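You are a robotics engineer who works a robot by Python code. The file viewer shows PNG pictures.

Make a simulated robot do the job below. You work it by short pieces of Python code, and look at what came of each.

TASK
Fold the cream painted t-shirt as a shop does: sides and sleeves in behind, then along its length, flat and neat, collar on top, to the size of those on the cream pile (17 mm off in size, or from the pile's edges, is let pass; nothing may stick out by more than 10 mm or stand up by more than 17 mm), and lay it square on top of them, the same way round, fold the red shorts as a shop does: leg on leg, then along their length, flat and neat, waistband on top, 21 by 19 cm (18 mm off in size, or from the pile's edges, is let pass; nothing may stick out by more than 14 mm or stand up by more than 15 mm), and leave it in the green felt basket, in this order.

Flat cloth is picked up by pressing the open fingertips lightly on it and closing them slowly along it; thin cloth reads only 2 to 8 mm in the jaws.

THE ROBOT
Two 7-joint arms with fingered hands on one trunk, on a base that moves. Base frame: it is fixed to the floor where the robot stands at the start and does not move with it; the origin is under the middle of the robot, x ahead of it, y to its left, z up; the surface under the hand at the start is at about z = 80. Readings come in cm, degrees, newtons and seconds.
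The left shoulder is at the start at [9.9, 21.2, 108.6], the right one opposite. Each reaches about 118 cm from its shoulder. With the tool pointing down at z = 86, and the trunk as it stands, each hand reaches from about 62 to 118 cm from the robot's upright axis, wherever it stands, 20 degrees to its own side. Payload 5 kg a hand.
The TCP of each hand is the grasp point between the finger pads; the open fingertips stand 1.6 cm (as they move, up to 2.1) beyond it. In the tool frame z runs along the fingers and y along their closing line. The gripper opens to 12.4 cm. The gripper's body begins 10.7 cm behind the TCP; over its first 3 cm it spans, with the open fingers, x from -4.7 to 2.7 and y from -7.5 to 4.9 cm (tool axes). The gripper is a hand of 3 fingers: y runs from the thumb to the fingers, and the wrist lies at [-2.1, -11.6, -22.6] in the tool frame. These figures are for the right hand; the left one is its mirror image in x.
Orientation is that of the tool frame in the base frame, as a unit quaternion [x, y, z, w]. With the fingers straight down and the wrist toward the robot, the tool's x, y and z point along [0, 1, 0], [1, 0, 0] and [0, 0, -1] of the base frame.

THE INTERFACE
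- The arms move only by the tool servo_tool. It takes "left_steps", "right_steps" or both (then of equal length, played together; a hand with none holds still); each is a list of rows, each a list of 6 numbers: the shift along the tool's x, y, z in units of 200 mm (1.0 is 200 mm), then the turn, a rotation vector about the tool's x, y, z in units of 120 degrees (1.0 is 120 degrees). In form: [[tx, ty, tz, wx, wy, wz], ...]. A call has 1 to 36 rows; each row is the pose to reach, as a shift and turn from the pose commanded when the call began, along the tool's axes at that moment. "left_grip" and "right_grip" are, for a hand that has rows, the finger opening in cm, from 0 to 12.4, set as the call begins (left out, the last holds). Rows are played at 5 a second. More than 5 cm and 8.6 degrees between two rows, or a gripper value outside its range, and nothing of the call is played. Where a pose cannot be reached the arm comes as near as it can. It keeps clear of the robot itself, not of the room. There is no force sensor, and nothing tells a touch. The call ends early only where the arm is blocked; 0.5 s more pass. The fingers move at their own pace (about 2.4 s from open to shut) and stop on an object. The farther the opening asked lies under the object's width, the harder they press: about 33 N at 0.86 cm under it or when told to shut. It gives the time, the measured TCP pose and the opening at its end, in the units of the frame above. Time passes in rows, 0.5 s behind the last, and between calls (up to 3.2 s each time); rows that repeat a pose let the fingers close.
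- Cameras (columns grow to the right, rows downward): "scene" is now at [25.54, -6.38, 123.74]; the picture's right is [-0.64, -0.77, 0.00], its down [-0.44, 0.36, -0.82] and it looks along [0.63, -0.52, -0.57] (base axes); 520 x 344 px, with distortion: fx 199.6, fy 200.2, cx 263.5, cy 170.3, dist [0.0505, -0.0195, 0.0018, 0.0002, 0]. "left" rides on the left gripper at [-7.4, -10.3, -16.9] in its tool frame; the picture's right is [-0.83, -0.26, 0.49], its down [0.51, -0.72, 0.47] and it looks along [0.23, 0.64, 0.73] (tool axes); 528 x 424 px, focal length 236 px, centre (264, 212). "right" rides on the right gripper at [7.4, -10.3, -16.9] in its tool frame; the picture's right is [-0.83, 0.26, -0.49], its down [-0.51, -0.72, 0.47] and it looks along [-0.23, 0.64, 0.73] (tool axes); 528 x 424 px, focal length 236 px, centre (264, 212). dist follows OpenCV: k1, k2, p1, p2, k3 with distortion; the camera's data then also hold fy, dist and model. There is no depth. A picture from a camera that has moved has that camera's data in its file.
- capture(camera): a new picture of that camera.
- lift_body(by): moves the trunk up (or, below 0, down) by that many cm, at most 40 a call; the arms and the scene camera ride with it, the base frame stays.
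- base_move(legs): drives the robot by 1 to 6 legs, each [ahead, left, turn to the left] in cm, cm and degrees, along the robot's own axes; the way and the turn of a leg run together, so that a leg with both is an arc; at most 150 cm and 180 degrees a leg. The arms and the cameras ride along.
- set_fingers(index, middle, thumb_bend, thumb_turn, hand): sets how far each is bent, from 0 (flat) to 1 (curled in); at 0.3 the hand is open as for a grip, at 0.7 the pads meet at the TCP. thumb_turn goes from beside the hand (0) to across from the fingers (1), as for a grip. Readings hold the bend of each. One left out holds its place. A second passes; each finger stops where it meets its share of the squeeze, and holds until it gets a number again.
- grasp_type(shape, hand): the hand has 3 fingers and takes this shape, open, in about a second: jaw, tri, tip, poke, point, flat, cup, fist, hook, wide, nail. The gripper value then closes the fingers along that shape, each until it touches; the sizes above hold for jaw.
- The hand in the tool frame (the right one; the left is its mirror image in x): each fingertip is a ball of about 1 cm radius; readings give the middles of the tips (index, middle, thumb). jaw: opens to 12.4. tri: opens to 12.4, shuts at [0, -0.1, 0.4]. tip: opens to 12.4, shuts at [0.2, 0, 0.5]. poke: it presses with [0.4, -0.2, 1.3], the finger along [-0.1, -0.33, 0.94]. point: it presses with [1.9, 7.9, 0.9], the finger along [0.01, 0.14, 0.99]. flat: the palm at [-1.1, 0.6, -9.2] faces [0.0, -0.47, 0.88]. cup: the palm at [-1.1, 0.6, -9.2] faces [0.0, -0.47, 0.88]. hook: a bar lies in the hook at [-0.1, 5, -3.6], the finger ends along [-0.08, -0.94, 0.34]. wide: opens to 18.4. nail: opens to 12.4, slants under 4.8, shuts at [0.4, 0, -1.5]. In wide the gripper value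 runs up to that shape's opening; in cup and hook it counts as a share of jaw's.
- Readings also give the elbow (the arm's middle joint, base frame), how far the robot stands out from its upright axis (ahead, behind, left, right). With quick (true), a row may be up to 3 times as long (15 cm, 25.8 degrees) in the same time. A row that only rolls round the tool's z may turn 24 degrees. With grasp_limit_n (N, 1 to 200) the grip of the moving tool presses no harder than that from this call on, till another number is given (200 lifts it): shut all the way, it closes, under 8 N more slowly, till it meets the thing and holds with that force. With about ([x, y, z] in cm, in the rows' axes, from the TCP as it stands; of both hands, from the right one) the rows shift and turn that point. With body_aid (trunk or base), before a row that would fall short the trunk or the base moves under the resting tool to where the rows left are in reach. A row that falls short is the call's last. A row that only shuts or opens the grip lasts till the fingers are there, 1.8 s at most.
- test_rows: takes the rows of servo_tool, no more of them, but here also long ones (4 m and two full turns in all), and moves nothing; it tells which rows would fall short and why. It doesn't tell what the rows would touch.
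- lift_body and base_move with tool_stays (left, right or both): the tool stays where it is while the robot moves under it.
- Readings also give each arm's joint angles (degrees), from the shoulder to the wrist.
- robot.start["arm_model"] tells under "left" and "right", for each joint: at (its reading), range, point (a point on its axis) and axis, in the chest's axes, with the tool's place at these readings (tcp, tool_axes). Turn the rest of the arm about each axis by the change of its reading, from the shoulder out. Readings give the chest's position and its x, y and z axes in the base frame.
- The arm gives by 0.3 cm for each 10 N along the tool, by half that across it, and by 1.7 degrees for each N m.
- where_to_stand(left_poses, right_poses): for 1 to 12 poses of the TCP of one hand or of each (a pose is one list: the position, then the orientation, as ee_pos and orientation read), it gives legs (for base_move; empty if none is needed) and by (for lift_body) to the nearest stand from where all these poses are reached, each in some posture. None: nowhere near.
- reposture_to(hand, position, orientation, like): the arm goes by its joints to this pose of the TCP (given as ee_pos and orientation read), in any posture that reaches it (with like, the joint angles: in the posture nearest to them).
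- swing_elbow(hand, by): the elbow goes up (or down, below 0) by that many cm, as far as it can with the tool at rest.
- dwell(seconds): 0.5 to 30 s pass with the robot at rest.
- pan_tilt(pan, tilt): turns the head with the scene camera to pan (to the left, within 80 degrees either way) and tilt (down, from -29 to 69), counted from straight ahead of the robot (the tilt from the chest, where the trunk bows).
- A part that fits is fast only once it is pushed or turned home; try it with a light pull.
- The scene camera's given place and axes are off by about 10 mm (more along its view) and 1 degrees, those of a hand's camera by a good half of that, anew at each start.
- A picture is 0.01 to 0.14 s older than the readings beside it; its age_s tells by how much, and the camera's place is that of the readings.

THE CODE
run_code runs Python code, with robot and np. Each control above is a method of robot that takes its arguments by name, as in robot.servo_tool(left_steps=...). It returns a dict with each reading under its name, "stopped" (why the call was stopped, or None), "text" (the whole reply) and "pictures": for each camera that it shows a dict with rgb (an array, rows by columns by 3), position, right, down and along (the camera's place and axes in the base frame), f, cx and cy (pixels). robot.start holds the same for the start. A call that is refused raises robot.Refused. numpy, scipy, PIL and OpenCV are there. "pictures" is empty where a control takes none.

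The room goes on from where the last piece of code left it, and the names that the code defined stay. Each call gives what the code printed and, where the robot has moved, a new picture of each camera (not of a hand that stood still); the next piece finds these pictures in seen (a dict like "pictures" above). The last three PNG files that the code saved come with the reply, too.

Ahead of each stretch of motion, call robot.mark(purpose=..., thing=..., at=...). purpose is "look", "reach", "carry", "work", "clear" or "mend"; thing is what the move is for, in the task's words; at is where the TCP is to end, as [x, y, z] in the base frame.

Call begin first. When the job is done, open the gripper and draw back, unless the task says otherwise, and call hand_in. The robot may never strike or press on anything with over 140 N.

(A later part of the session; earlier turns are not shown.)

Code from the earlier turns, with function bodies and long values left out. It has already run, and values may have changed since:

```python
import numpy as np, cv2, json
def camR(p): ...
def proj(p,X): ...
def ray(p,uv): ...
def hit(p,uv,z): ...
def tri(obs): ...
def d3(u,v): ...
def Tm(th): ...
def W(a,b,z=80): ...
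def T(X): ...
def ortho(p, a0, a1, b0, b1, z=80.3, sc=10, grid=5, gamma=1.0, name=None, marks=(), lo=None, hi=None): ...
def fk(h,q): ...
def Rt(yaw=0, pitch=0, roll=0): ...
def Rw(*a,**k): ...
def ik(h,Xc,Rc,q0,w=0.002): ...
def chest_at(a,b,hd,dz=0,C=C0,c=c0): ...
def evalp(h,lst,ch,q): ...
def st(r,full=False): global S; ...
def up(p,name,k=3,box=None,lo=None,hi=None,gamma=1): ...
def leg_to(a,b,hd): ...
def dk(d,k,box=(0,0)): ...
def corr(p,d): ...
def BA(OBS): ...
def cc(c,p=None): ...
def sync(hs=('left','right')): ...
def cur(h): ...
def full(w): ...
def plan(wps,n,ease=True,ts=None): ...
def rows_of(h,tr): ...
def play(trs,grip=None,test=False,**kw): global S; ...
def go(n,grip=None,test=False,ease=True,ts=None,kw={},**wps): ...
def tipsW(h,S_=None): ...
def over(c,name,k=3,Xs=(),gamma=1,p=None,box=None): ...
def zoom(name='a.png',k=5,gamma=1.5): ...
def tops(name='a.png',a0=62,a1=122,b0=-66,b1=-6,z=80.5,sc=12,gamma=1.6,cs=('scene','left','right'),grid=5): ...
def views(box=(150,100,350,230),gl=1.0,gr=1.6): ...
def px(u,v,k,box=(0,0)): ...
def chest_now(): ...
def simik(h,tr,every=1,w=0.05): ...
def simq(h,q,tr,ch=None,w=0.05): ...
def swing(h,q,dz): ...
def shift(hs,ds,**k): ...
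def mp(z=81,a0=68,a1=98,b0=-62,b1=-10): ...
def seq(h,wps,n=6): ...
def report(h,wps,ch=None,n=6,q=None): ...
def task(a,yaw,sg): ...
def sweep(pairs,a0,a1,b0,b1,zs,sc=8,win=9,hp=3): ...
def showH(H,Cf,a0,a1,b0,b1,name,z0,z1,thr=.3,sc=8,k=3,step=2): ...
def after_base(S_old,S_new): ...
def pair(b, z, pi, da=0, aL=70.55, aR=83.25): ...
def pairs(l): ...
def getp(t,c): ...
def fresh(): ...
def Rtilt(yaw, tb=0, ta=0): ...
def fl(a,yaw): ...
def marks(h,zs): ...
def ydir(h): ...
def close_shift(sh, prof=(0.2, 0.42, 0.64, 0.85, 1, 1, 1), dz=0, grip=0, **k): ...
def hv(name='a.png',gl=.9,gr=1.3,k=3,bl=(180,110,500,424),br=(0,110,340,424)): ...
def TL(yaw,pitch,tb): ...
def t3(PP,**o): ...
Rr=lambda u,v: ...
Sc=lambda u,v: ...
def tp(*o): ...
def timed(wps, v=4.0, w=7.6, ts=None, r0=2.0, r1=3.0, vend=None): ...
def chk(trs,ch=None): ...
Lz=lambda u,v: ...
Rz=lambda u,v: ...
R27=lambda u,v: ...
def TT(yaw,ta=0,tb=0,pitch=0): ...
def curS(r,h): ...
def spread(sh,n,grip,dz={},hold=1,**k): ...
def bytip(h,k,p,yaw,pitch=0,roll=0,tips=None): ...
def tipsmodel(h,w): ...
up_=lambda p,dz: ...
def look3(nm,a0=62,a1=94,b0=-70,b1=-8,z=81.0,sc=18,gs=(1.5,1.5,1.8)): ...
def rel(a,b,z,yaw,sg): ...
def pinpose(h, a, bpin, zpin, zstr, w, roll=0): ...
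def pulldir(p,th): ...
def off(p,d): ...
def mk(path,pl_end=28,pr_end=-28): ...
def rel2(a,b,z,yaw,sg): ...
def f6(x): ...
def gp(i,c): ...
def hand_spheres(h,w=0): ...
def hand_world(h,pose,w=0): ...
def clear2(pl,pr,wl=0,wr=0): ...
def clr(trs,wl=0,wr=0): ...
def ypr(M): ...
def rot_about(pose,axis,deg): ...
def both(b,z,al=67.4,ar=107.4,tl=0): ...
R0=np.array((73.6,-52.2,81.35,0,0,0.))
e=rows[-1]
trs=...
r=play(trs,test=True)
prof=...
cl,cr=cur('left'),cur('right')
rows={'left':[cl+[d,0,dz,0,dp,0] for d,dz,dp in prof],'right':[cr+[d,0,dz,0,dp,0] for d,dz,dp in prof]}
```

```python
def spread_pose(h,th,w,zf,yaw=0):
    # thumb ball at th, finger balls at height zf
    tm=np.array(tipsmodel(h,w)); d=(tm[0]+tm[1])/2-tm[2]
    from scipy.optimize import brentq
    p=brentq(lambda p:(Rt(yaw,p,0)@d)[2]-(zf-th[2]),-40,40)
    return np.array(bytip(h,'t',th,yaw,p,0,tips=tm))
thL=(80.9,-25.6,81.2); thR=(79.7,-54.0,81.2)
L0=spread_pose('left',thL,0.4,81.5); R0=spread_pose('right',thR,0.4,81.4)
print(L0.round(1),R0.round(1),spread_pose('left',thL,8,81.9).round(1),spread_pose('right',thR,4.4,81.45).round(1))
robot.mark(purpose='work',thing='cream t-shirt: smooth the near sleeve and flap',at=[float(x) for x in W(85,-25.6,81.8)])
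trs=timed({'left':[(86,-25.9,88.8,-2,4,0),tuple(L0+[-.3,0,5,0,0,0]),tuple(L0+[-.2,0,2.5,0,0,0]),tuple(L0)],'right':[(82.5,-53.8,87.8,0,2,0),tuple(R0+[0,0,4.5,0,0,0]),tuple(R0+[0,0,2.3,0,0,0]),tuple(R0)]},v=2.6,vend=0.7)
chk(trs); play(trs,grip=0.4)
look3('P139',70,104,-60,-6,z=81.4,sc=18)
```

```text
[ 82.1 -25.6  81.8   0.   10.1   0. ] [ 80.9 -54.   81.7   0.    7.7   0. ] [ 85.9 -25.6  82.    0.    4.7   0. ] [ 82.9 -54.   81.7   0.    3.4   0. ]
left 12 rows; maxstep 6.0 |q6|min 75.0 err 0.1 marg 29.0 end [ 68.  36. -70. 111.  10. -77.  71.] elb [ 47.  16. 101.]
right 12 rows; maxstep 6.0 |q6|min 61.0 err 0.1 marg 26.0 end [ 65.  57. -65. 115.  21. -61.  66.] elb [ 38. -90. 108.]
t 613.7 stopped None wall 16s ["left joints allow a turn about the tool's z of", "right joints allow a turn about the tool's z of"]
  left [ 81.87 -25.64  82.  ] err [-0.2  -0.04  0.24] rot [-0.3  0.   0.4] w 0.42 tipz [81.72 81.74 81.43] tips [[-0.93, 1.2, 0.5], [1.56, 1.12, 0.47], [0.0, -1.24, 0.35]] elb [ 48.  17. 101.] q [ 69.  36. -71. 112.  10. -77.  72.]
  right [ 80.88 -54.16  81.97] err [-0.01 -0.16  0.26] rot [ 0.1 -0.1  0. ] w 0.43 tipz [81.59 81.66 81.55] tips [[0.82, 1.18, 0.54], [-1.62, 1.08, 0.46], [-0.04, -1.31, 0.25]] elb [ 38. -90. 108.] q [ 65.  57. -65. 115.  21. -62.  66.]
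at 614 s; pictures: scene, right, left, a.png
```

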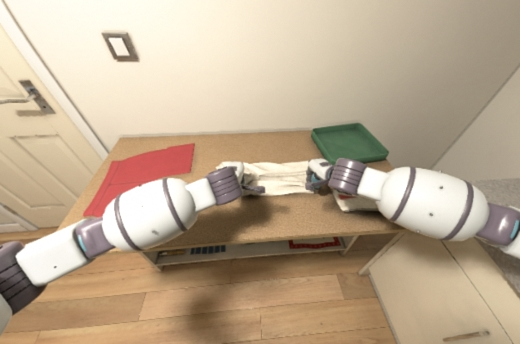

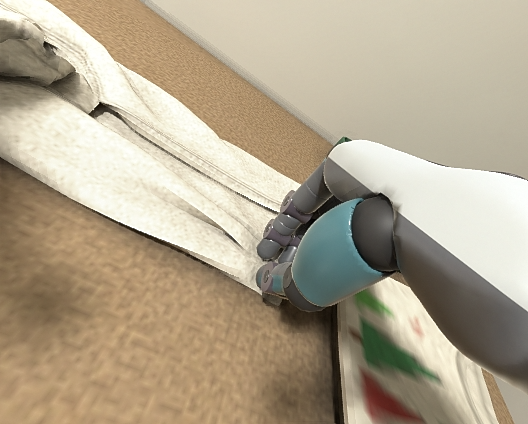

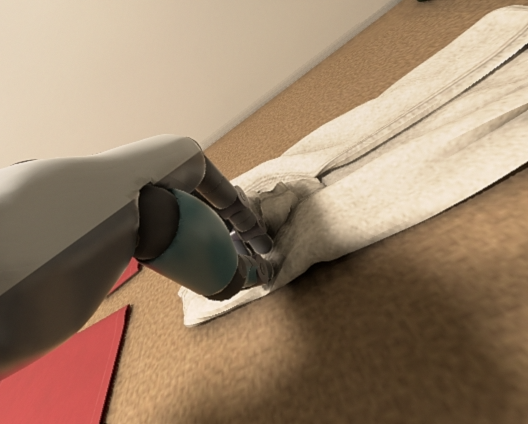

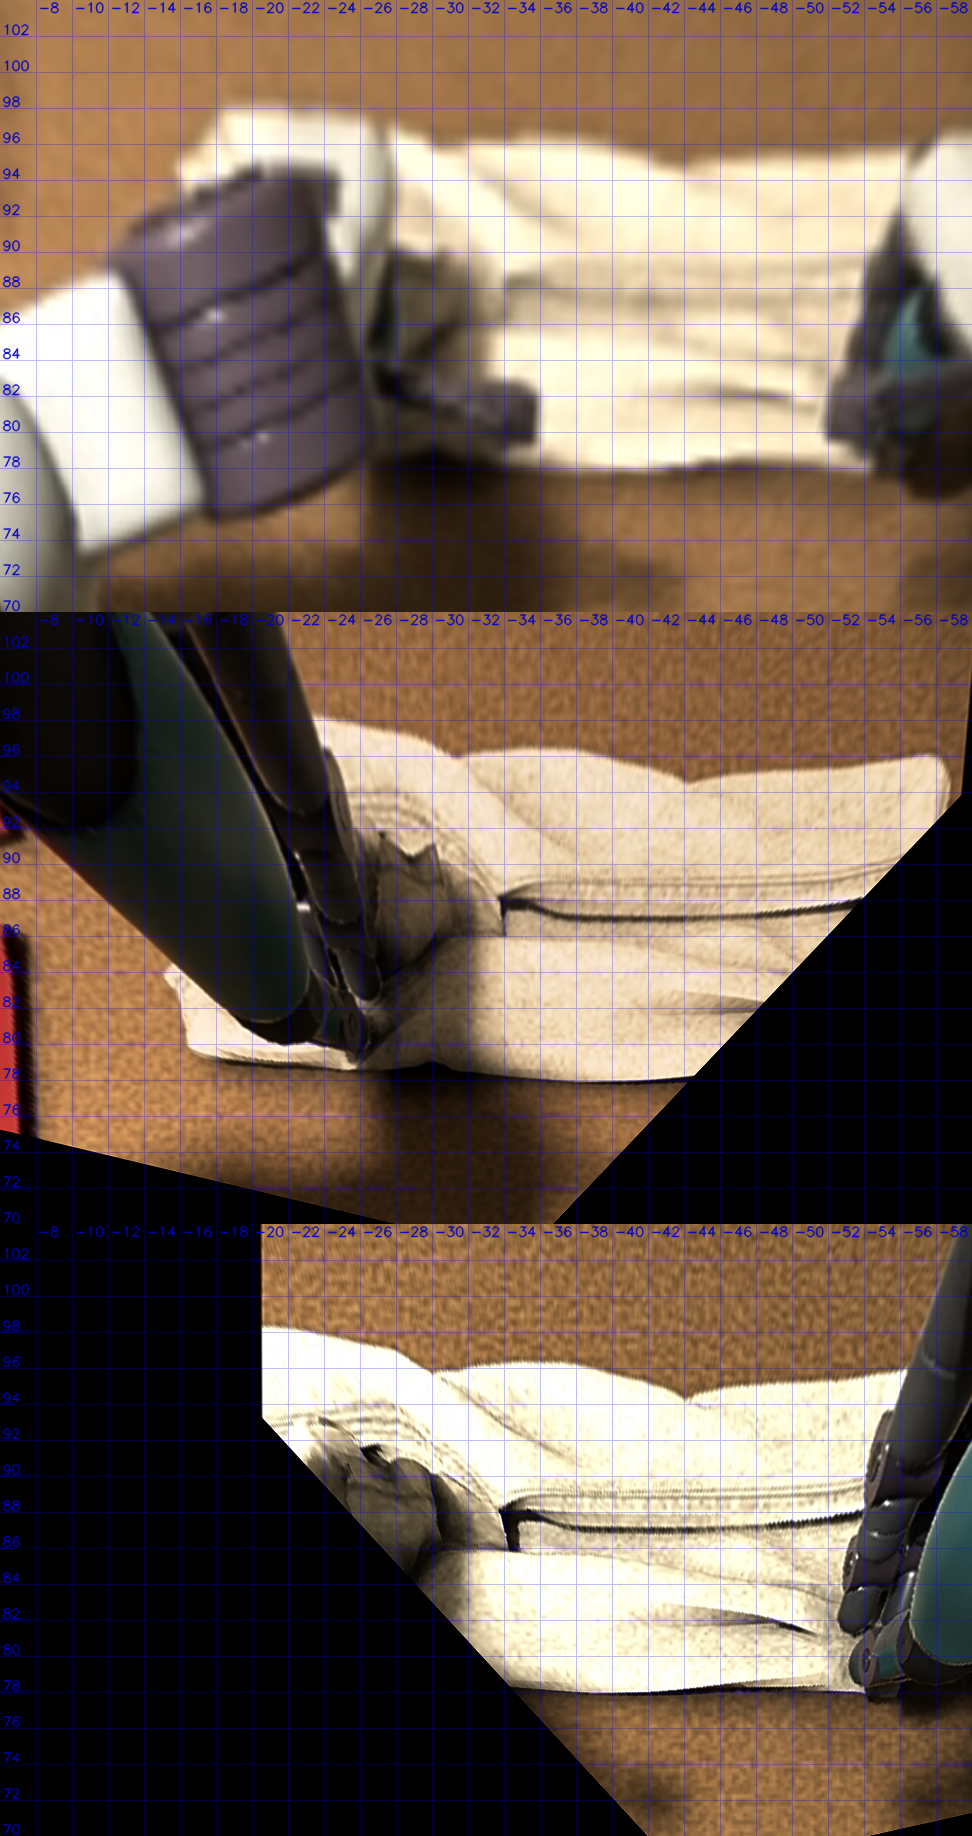

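```python
wl=[1.7,2.8,3.9,5.0,6.0,7.0,7.9,8.4,8.4,8.4]; wr=[1.7,2.8,3.8,4.4,4.4,4.4,4.4,4.4,4.4,4.4]
rows={'left':[spread_pose('left',thL,w,81.5+0.45*min(1,w/5)) for w in wl],'right':[spread_pose('right',thR,w,81.35) for w in wr]}
play(rows,grip={'left':8.4,'right':4.4})
look3('P140',70,104,-60,-6,z=81.4,sc=18)
```

```text
t 616.9 stopped None wall 35s ["left joints allow a turn about the tool's z of", "right joints allow a turn about the tool's z of"]
  left [ 86.12 -25.67  82.19] err [ 0.02 -0.07  0.2 ] rot [-0.1  0.2 -0. ] w 7.16 tipz [82.02 82.01 81.36] tips [[-0.91, 4.2, 0.53], [1.57, 4.48, 0.57], [-0.08, -4.85, 0.41]] elb [ 50.  15. 103.] q [ 73.  33. -70. 104.  19. -76.  67.]
  right [ 82.97 -54.2   81.78] err [ 0.04 -0.2   0.09] rot [-0.1 -0.   0.2] w 3.03 tipz [81.34 81.44 81.41] tips [[0.75, 2.25, 0.54], [-1.65, 2.87, 0.47], [0.0, -2.27, 0.27]] elb [ 40. -89. 109.] q [ 68.  55. -65. 110.  29. -63.  60.]
at 617 s; pictures: scene, right, left, a.png
```

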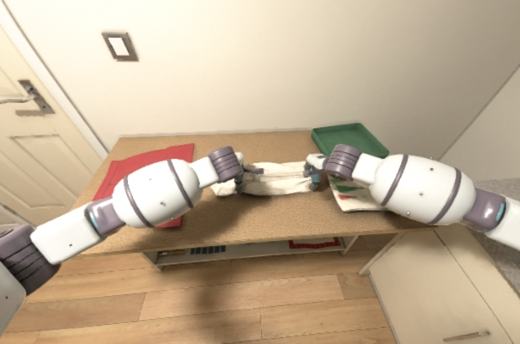

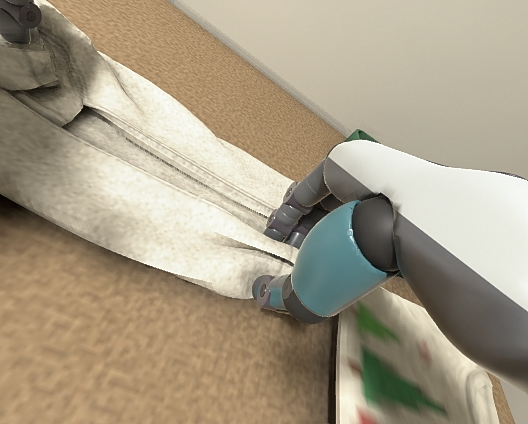

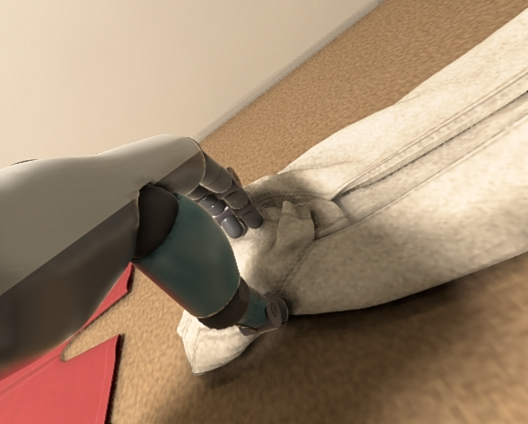

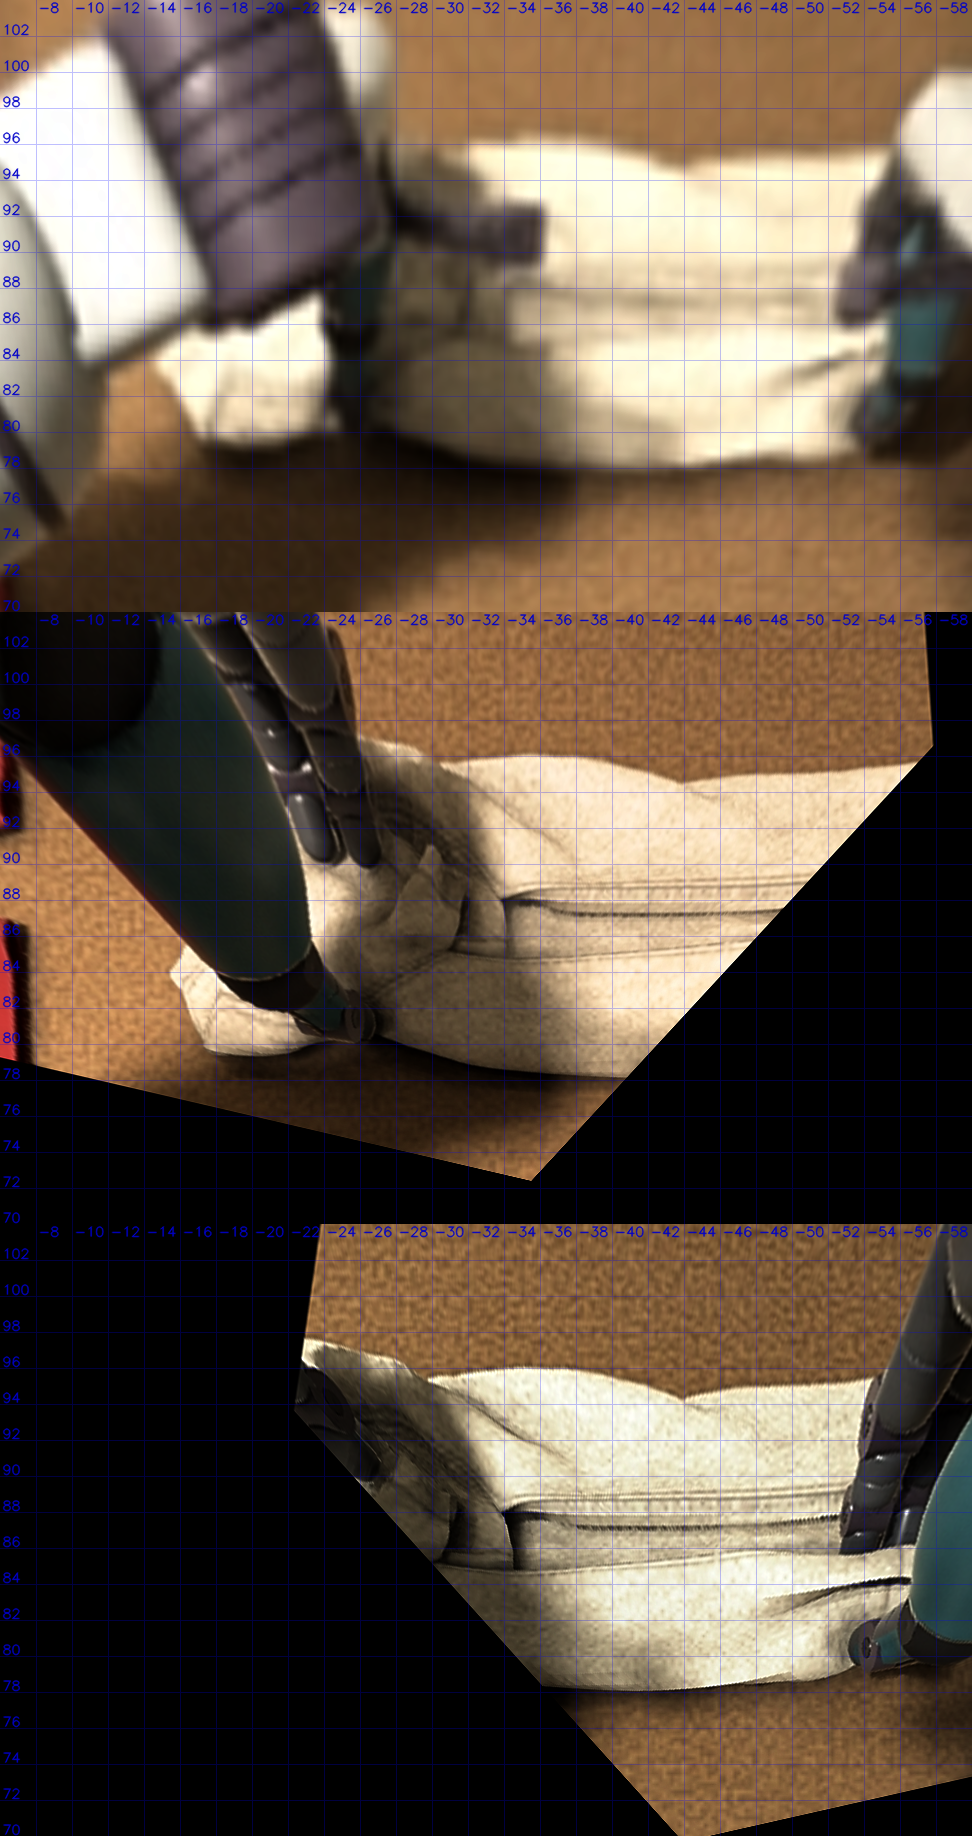

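```python
robot.mark(purpose='carry',thing='cream t-shirt: slide it into line with the pile',at=[float(x) for x in W(75.1,-25.6,81.8)])
cl,cr=cur('left'),cur('right')
L1=cl+[0,0,-.33,0,-3.2,0]; R1=cr+[0,0,-.25,0,-1.5,0]
pr=[0,0,.03,.1,.2,.32,.44,.56,.68,.8,.9,.97,1]
rows={'left':[L1+[-11*f,0,0,0,0,0] for f in pr],'right':[R1+[-10.2*f,0,0,0,0,0] for f in pr]}
chk(rows); play(rows)
look3('P141',60,94,-60,-6,z=81.2,sc=18)
```

```text
left 13 rows; maxstep 2.0 |q6|min 76.0 err 0.0 marg 26.0 end [ 69.  38. -72. 118.  18. -84.  73.] elb [ 47.  18. 102.]
right 13 rows; maxstep 2.0 |q6|min 64.0 err 0.0 marg 21.0 end [ 63.  62. -66. 123.  25. -66.  67.] elb [ 35. -92. 110.]
t 620.1 stopped None wall 46s ["left joints allow a turn about the tool's z of", "right joints allow a turn about the tool's z of"]
  left [ 75.13 -25.64  81.77] err [ 0.02 -0.04  0.11] rot [-0.7 -0.   0. ] w 8.52 tipz [81.43 81.53 81.15] tips [[-0.86, 5.2, 0.55], [1.64, 5.2, 0.45], [0.02, -5.3, 0.41]] elb [ 46.  18. 101.] q [ 68.  38. -71. 118.  17. -84.  72.]
  right [ 72.8  -54.04  81.66] err [ 0.07 -0.04  0.22] rot [-0.1  0.2  0. ] w 3.03 tipz [81.17 81.24 81.38] tips [[0.75, 2.25, 0.54], [-1.65, 2.87, 0.47], [0.09, -2.17, 0.24]] elb [ 35. -92. 110.] q [ 63.  62. -67. 123.  25. -66.  68.]
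at 620 s; pictures: scene, right, left, a.png
```

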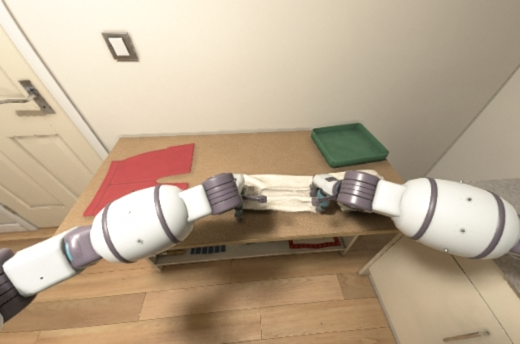

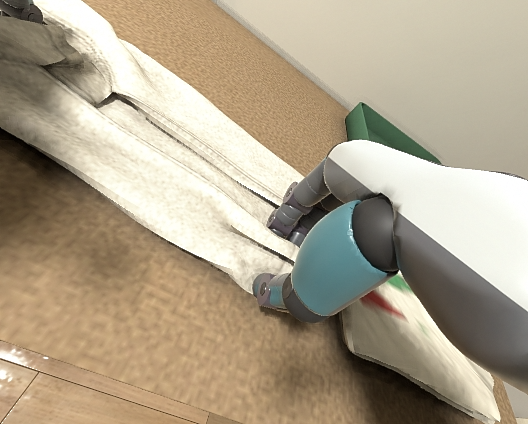

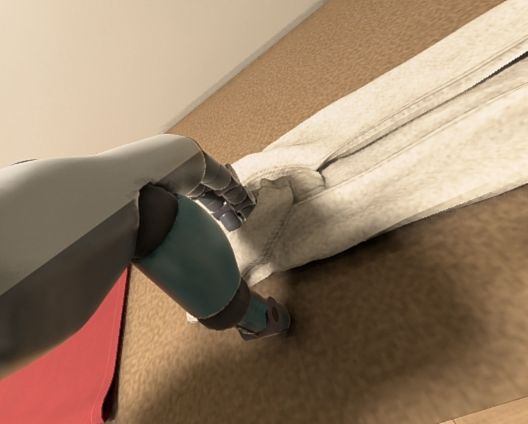

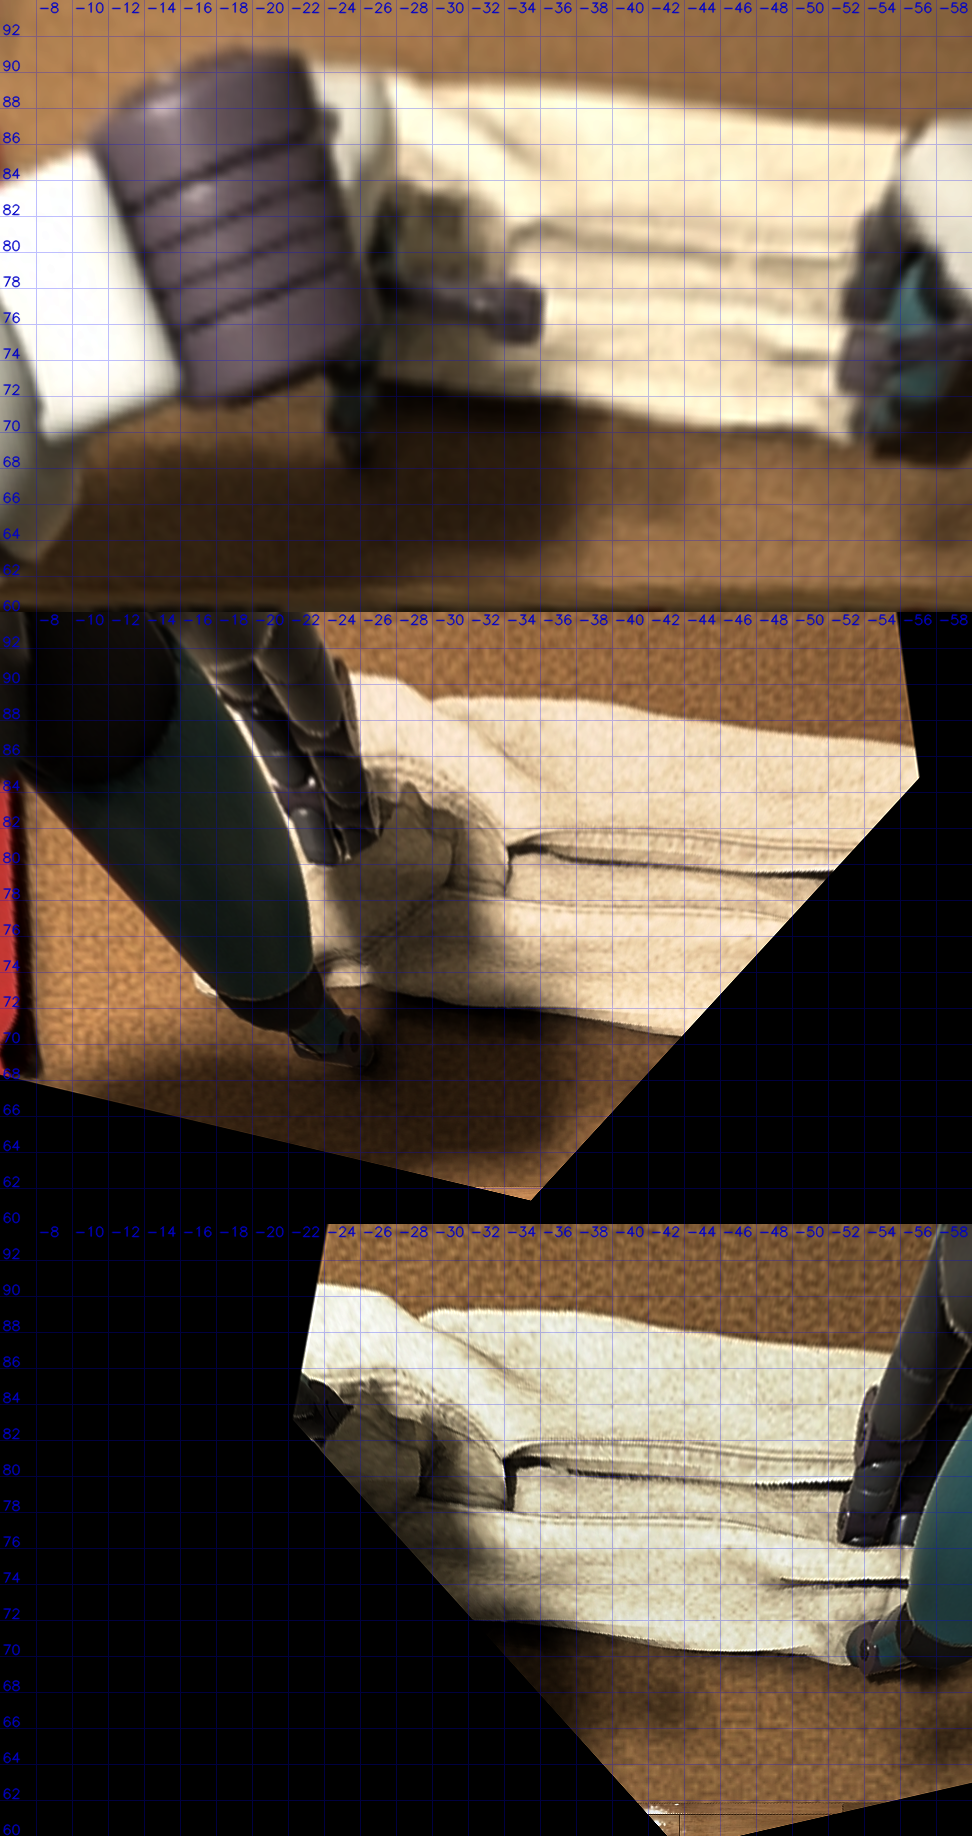

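```python
cl=cur('left')
trs=timed({'left':[tuple(cl+[0.3,0,1.8,0,0,0]),tuple(cl+[3,2,5.2,0,0,0]),(81.8,-20.5,86.8,0,1,0)]},v=2.2,r0=2.5)
play(trs)
look3('P142',62,96,-46,-6,z=81.4,sc=20)
over('left','b.png',6,gamma=1.2,p=P142['left'],box=(200,130,440,400))
```

```text
t 623.0 stopped None wall 39s ["left joints allow a turn about the tool's z of"]
  left [ 81.69 -20.64  86.65] err [-0.11 -0.14 -0.15] rot [-0.  -0.1  0. ] w 8.6 tipz [86.21 86.29 86.15] tips [[-0.85, 5.16, 0.53], [1.62, 5.18, 0.45], [0.02, -5.3, 0.41]] elb [ 48.  20. 105.] q [ 73.  41. -67. 113.  27. -80.  65.]
at 623 s; pictures: scene, left, b.png
```

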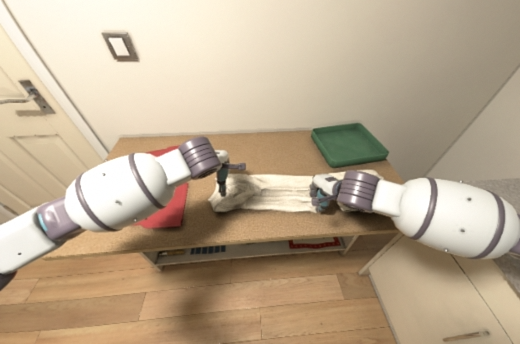

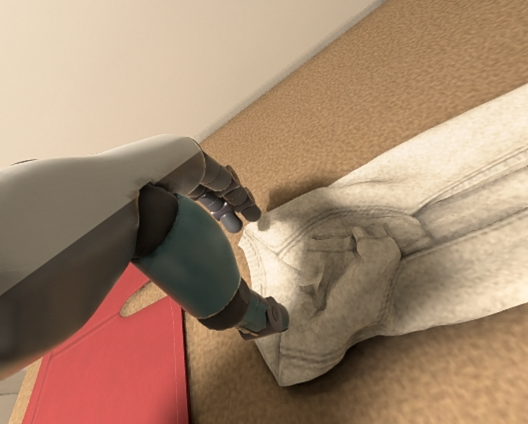

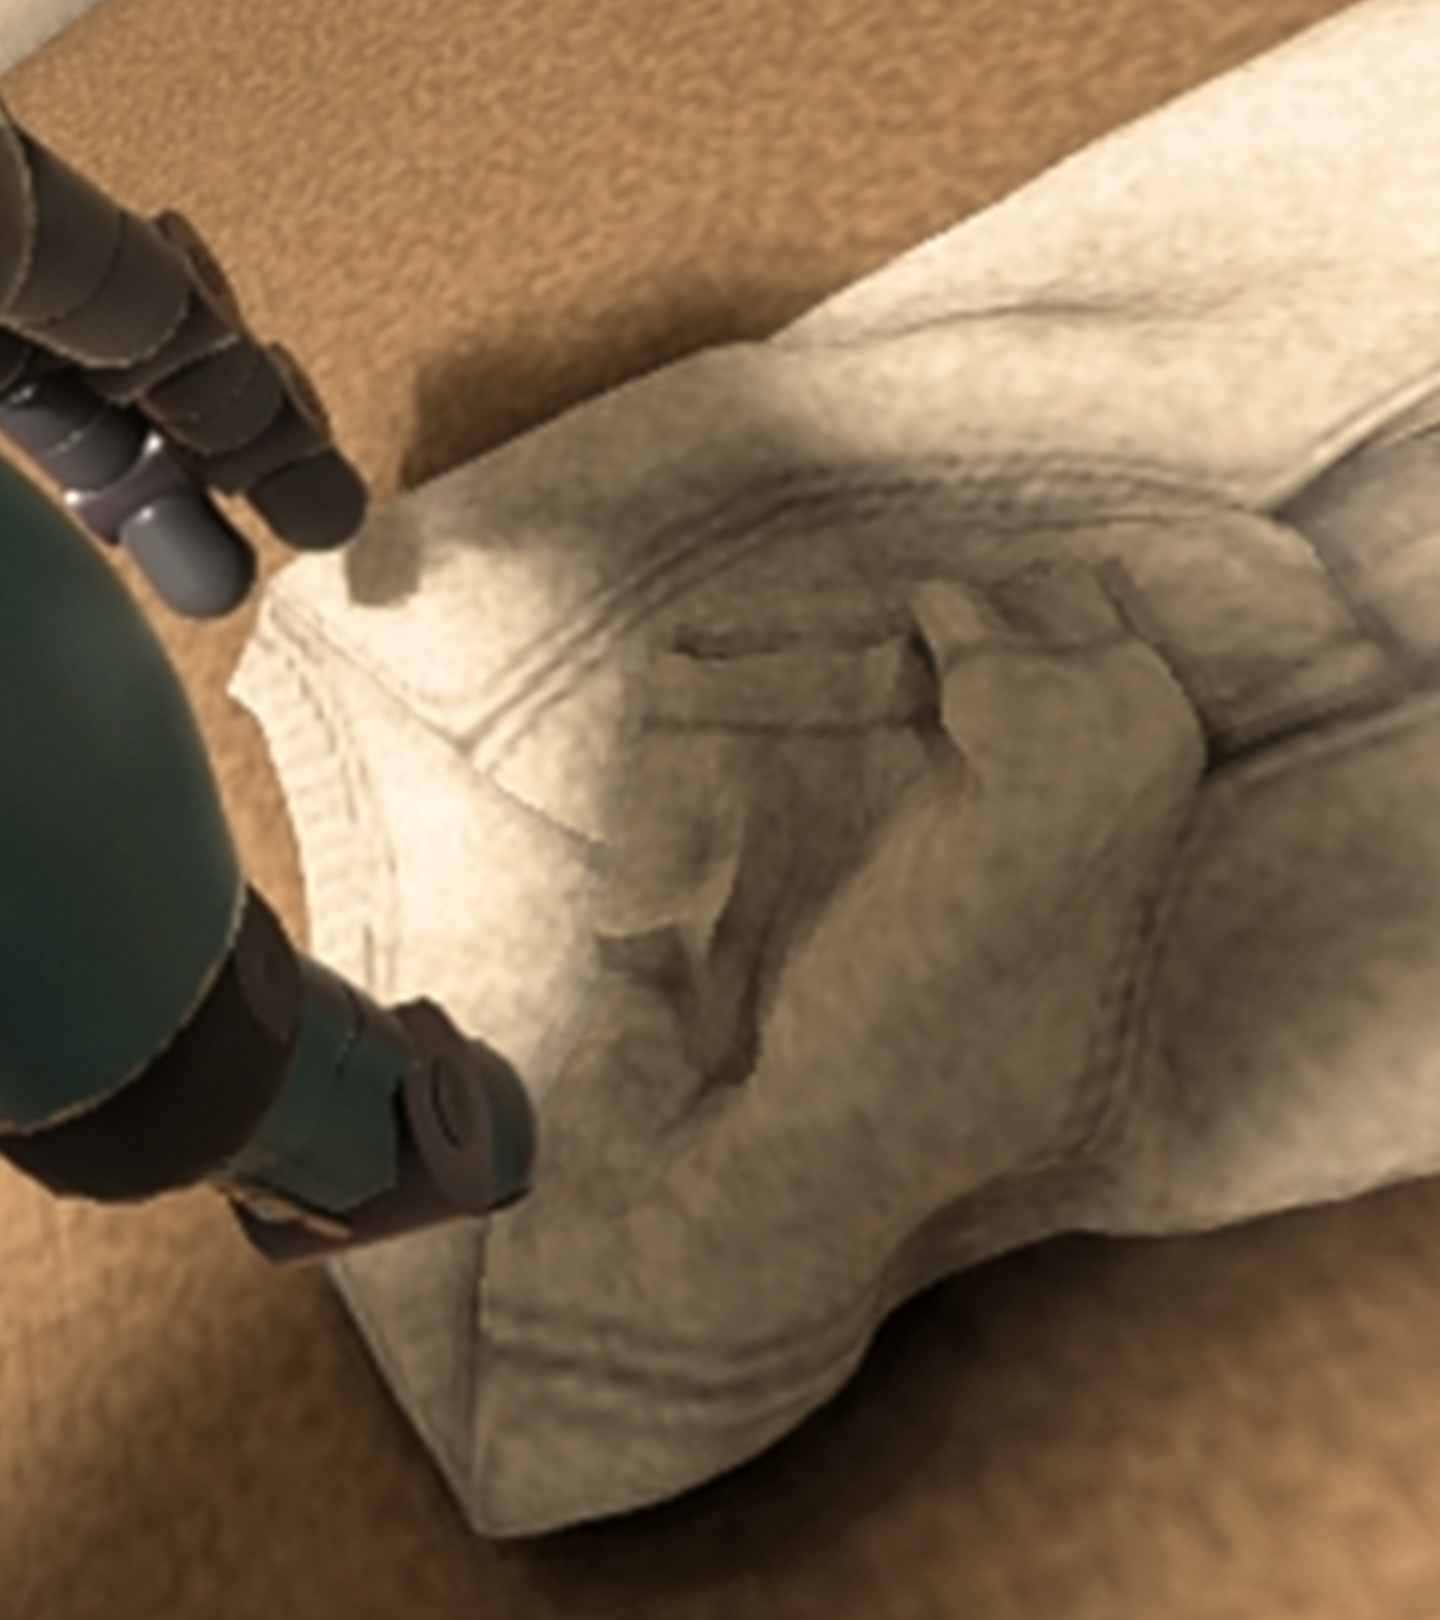

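View /workdir/runs/start0/a.png

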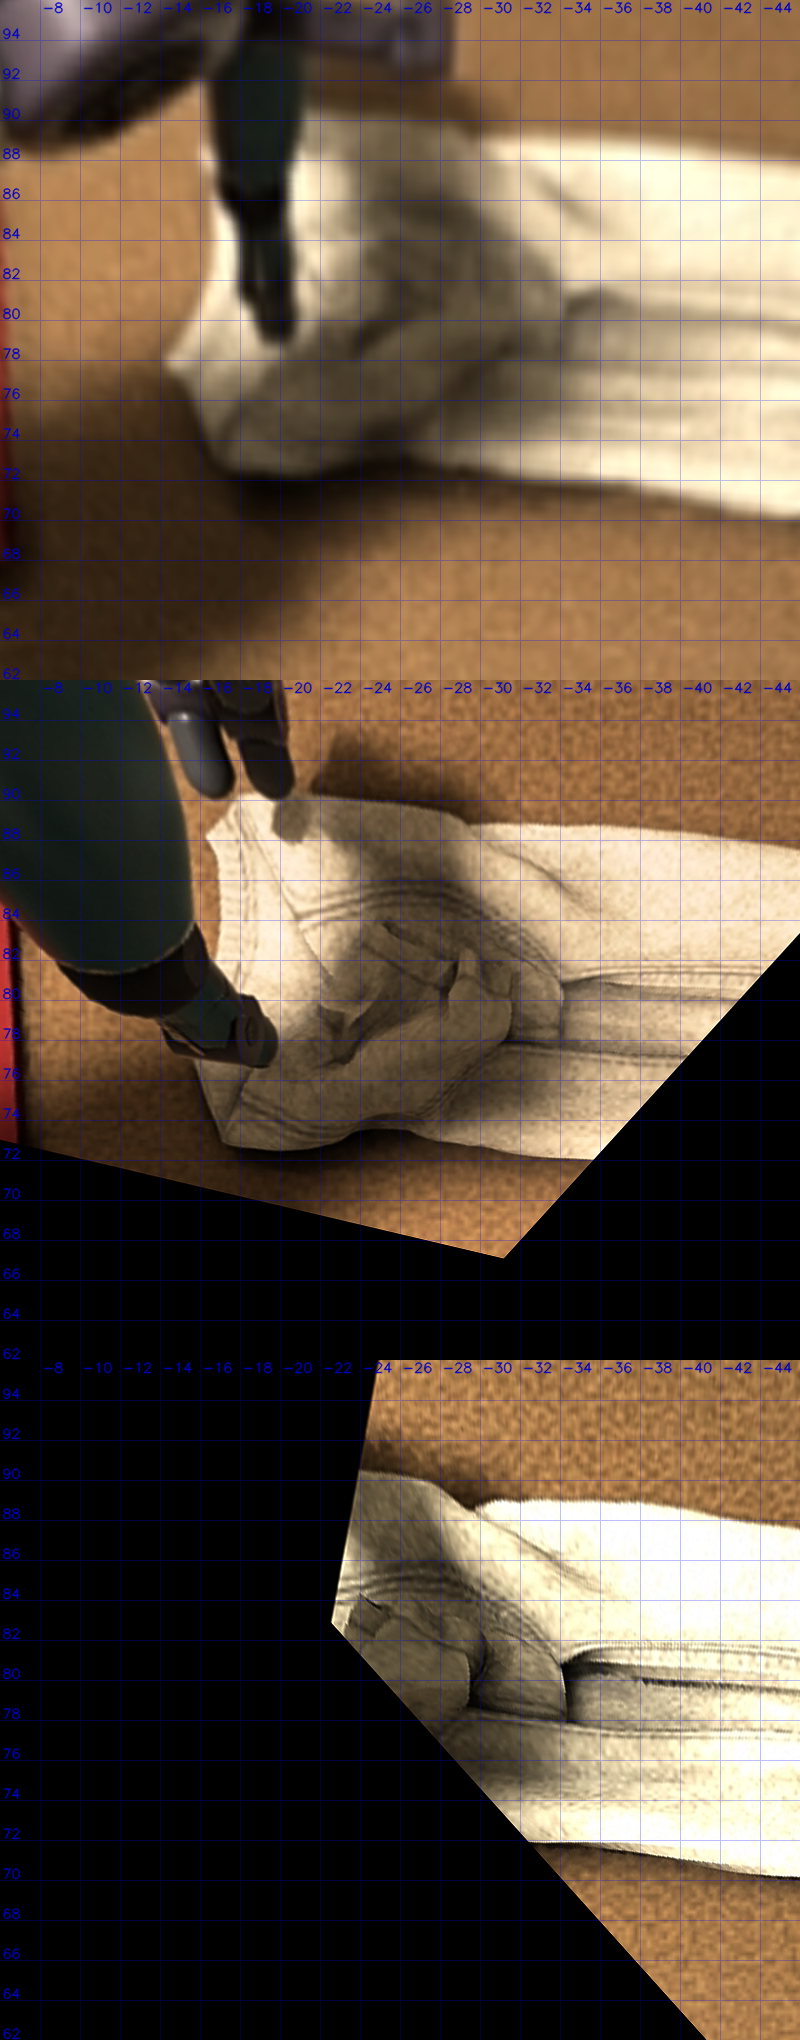

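```python
L0=np.array((81.2,-21.2,81.45,-3,0,0.)); cr=cur('right')
dl=timed({'left':[tuple(L0+[0,0,2,0,0,0]),tuple(L0)]},v=1.8,vend=.7,r0=1.5)['left']
pr=[0,.04,.14,.3,.5,.7,.86,.96,1]
rl=list(dl)+[L0+np.array([-4.5,1.0,0,9,0,0])*f for f in pr]
rr=[cr]*len(dl)+[cr+np.array([-1.2,0,0,0,0,0])*f for f in pr]
rows={'left':rl,'right':rr}; chk(rows)
play(rows,grip={'left':9.7})
look3('P143',60,94,-60,-6,z=81.2,sc=18)
```

```text
left 16 rows; maxstep 2.0 |q6|min 75.0 err 0.0 marg 27.0 end [ 67.  41. -68. 117.  21. -84.  74.] elb [ 45.  20. 103.]
right 16 rows; maxstep 0.0 |q6|min 66.0 err 0.0 marg 19.0 end [ 62.  63. -67. 125.  24. -67.  69.] elb [ 35. -92. 110.]
t 626.9 stopped None wall 61s ["left joints allow a turn about the tool's z of", "right joints allow a turn about the tool's z of"]
  left [ 76.81 -20.29  81.8 ] err [ 0.11 -0.09  0.35] rot [-0.1 -0.1  0.1] w 8.7 tipz [81.31 81.32 81.42] tips [[-0.89, 5.37, 0.5], [1.58, 5.26, 0.49], [0.01, -5.1, 0.37]] elb [ 45.  20. 102.] q [ 68.  41. -68. 117.  21. -84.  74.]
  right [ 71.64 -54.1   81.69] err [ 0.11 -0.1   0.25] rot [ 0.   0.  -0.1] w 3.04 tipz [81.19 81.27 81.41] tips [[0.75, 2.25, 0.54], [-1.65, 2.87, 0.47], [0.09, -2.17, 0.24]] elb [ 35. -92. 111.] q [ 62.  63. -67. 125.  24. -67.  69.]
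at 627 s; pictures: scene, right, left, a.png
```

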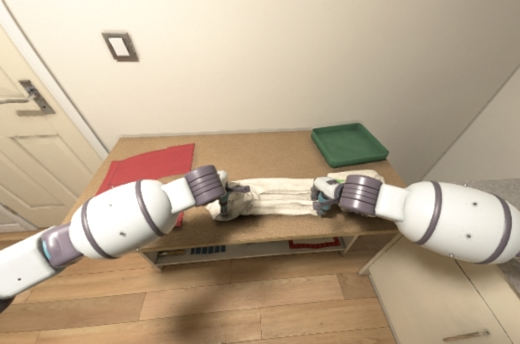

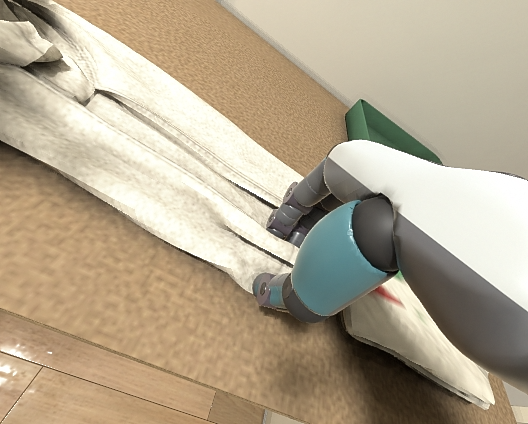

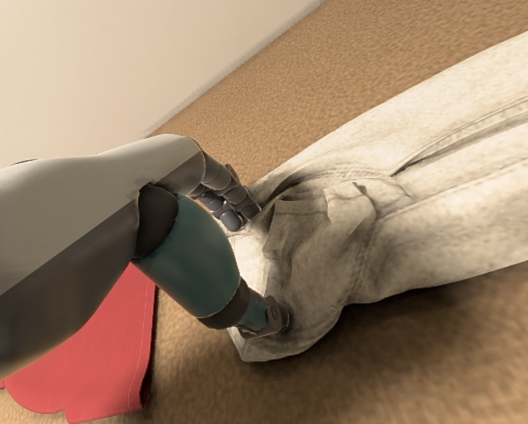

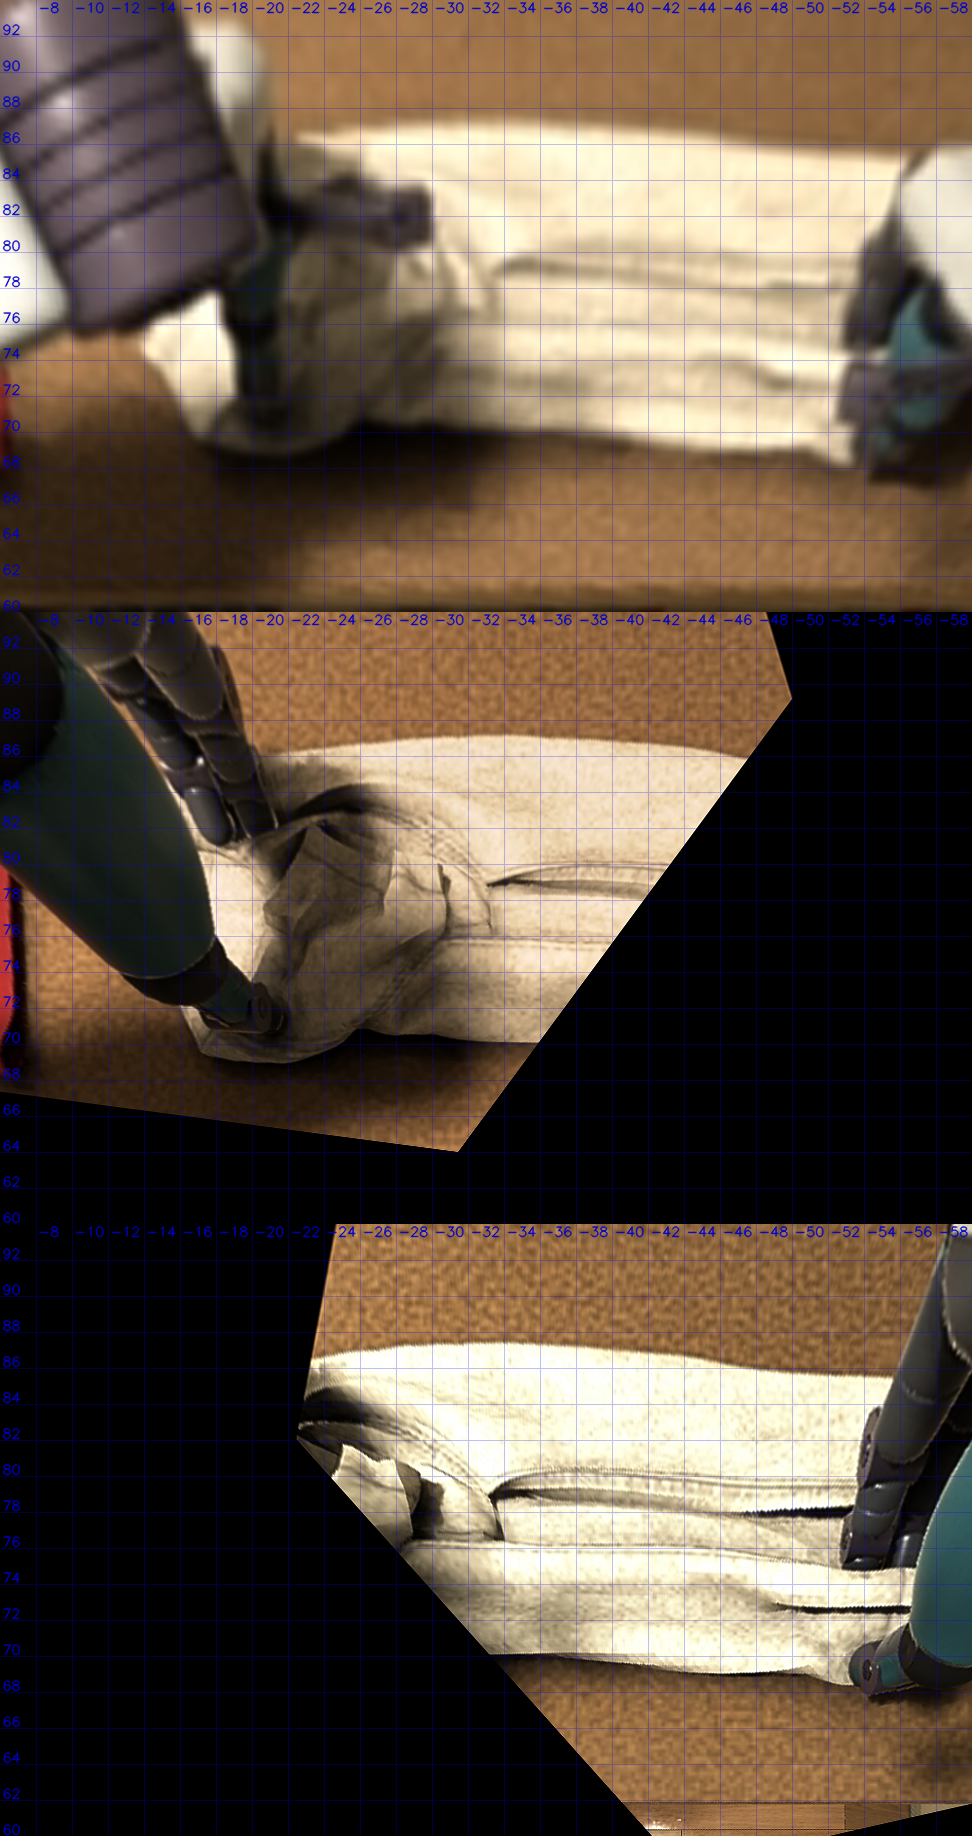

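```python
cl,cr=cur('left'),cur('right')
robot.mark(purpose='reach',thing='cream t-shirt: hem end',at=[float(x) for x in W(83.1,-53,81.6)])
trs=timed({'left':[tuple(cl+[0,0,2.2,0,0,0]),(76.8,-22,86.5,4,0,0),(77,-25,88,2,0,0),(77.2,-26.3,88,0,0,0)],
           'right':[tuple(cr+[0.2,0,2.2,2,-2,0]),(75,-53.5,87.5,30,-10,0),(80,-53,89,65,-12,0),(83,-52.8,88,90,-3,0)]},v=2.6,w=7.6,ts=[.14,.42,.74,1],r0=2.5)
chk(trs); r=play(trs,test=True)
if 'every row is in reach' in r['text']:
    play(trs); look3('P144',60,94,-62,-8,z=81.2,sc=18)
```

```text
left 16 rows; maxstep 1.0 |q6|min 84.0 err 0.0 marg 25.0 end [ 73.  36. -68. 118.  26. -88.  70.] elb [ 50.  17. 104.]
right 16 rows; maxstep 10.0 |q6|min 63.0 err 0.1 marg 19.0 end [ 80.  49. -63.  89.  98. -72. -60.] elb [ 47. -85. 112.]
every row is in reach
left fingertips at the last pose, as now bent (base frame): [[64.8, -57.8, 87.6], [65.6, -55.6, 87.6], [55.5, -52.8, 87.7]]
right fingertips at the last pose, as now bent (base frame): [[55.2, -79.2, 87.5], [57.6, -79.6, 87.5], [54.1, -83.6, 88.0]]
t 630.5 stopped None wall 31s ["left joints allow a turn about the tool's z of", "right joints allow a turn about the tool's z of"]
  left [ 77.09 -26.34  88.02] err [-0.11 -0.04  0.02] rot [-0.   0.3  0.2] w 9.92 tipz [87.49 87.53 87.64] tips [[-0.87, 5.77, 0.53], [1.61, 5.77, 0.5], [0.0, -5.95, 0.38]] elb [ 50.  16. 104.] q [ 73.  36. -68. 118.  26. -89.  70.]
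  right [ 82.92 -52.86  88.04] err [-0.08 -0.06  0.04] rot [-0.1 -0.2 -0.1] w 4.37 tipz [87.36 87.42 87.92] tips [[0.82, 3.09, 0.52], [-1.62, 3.21, 0.47], [0.01, -3.3, 0.29]] elb [ 47. -86. 113.] q [ 81.  50. -65.  89.  99. -71. -60.]
at 631 s; pictures: scene, right, left, a.png
```

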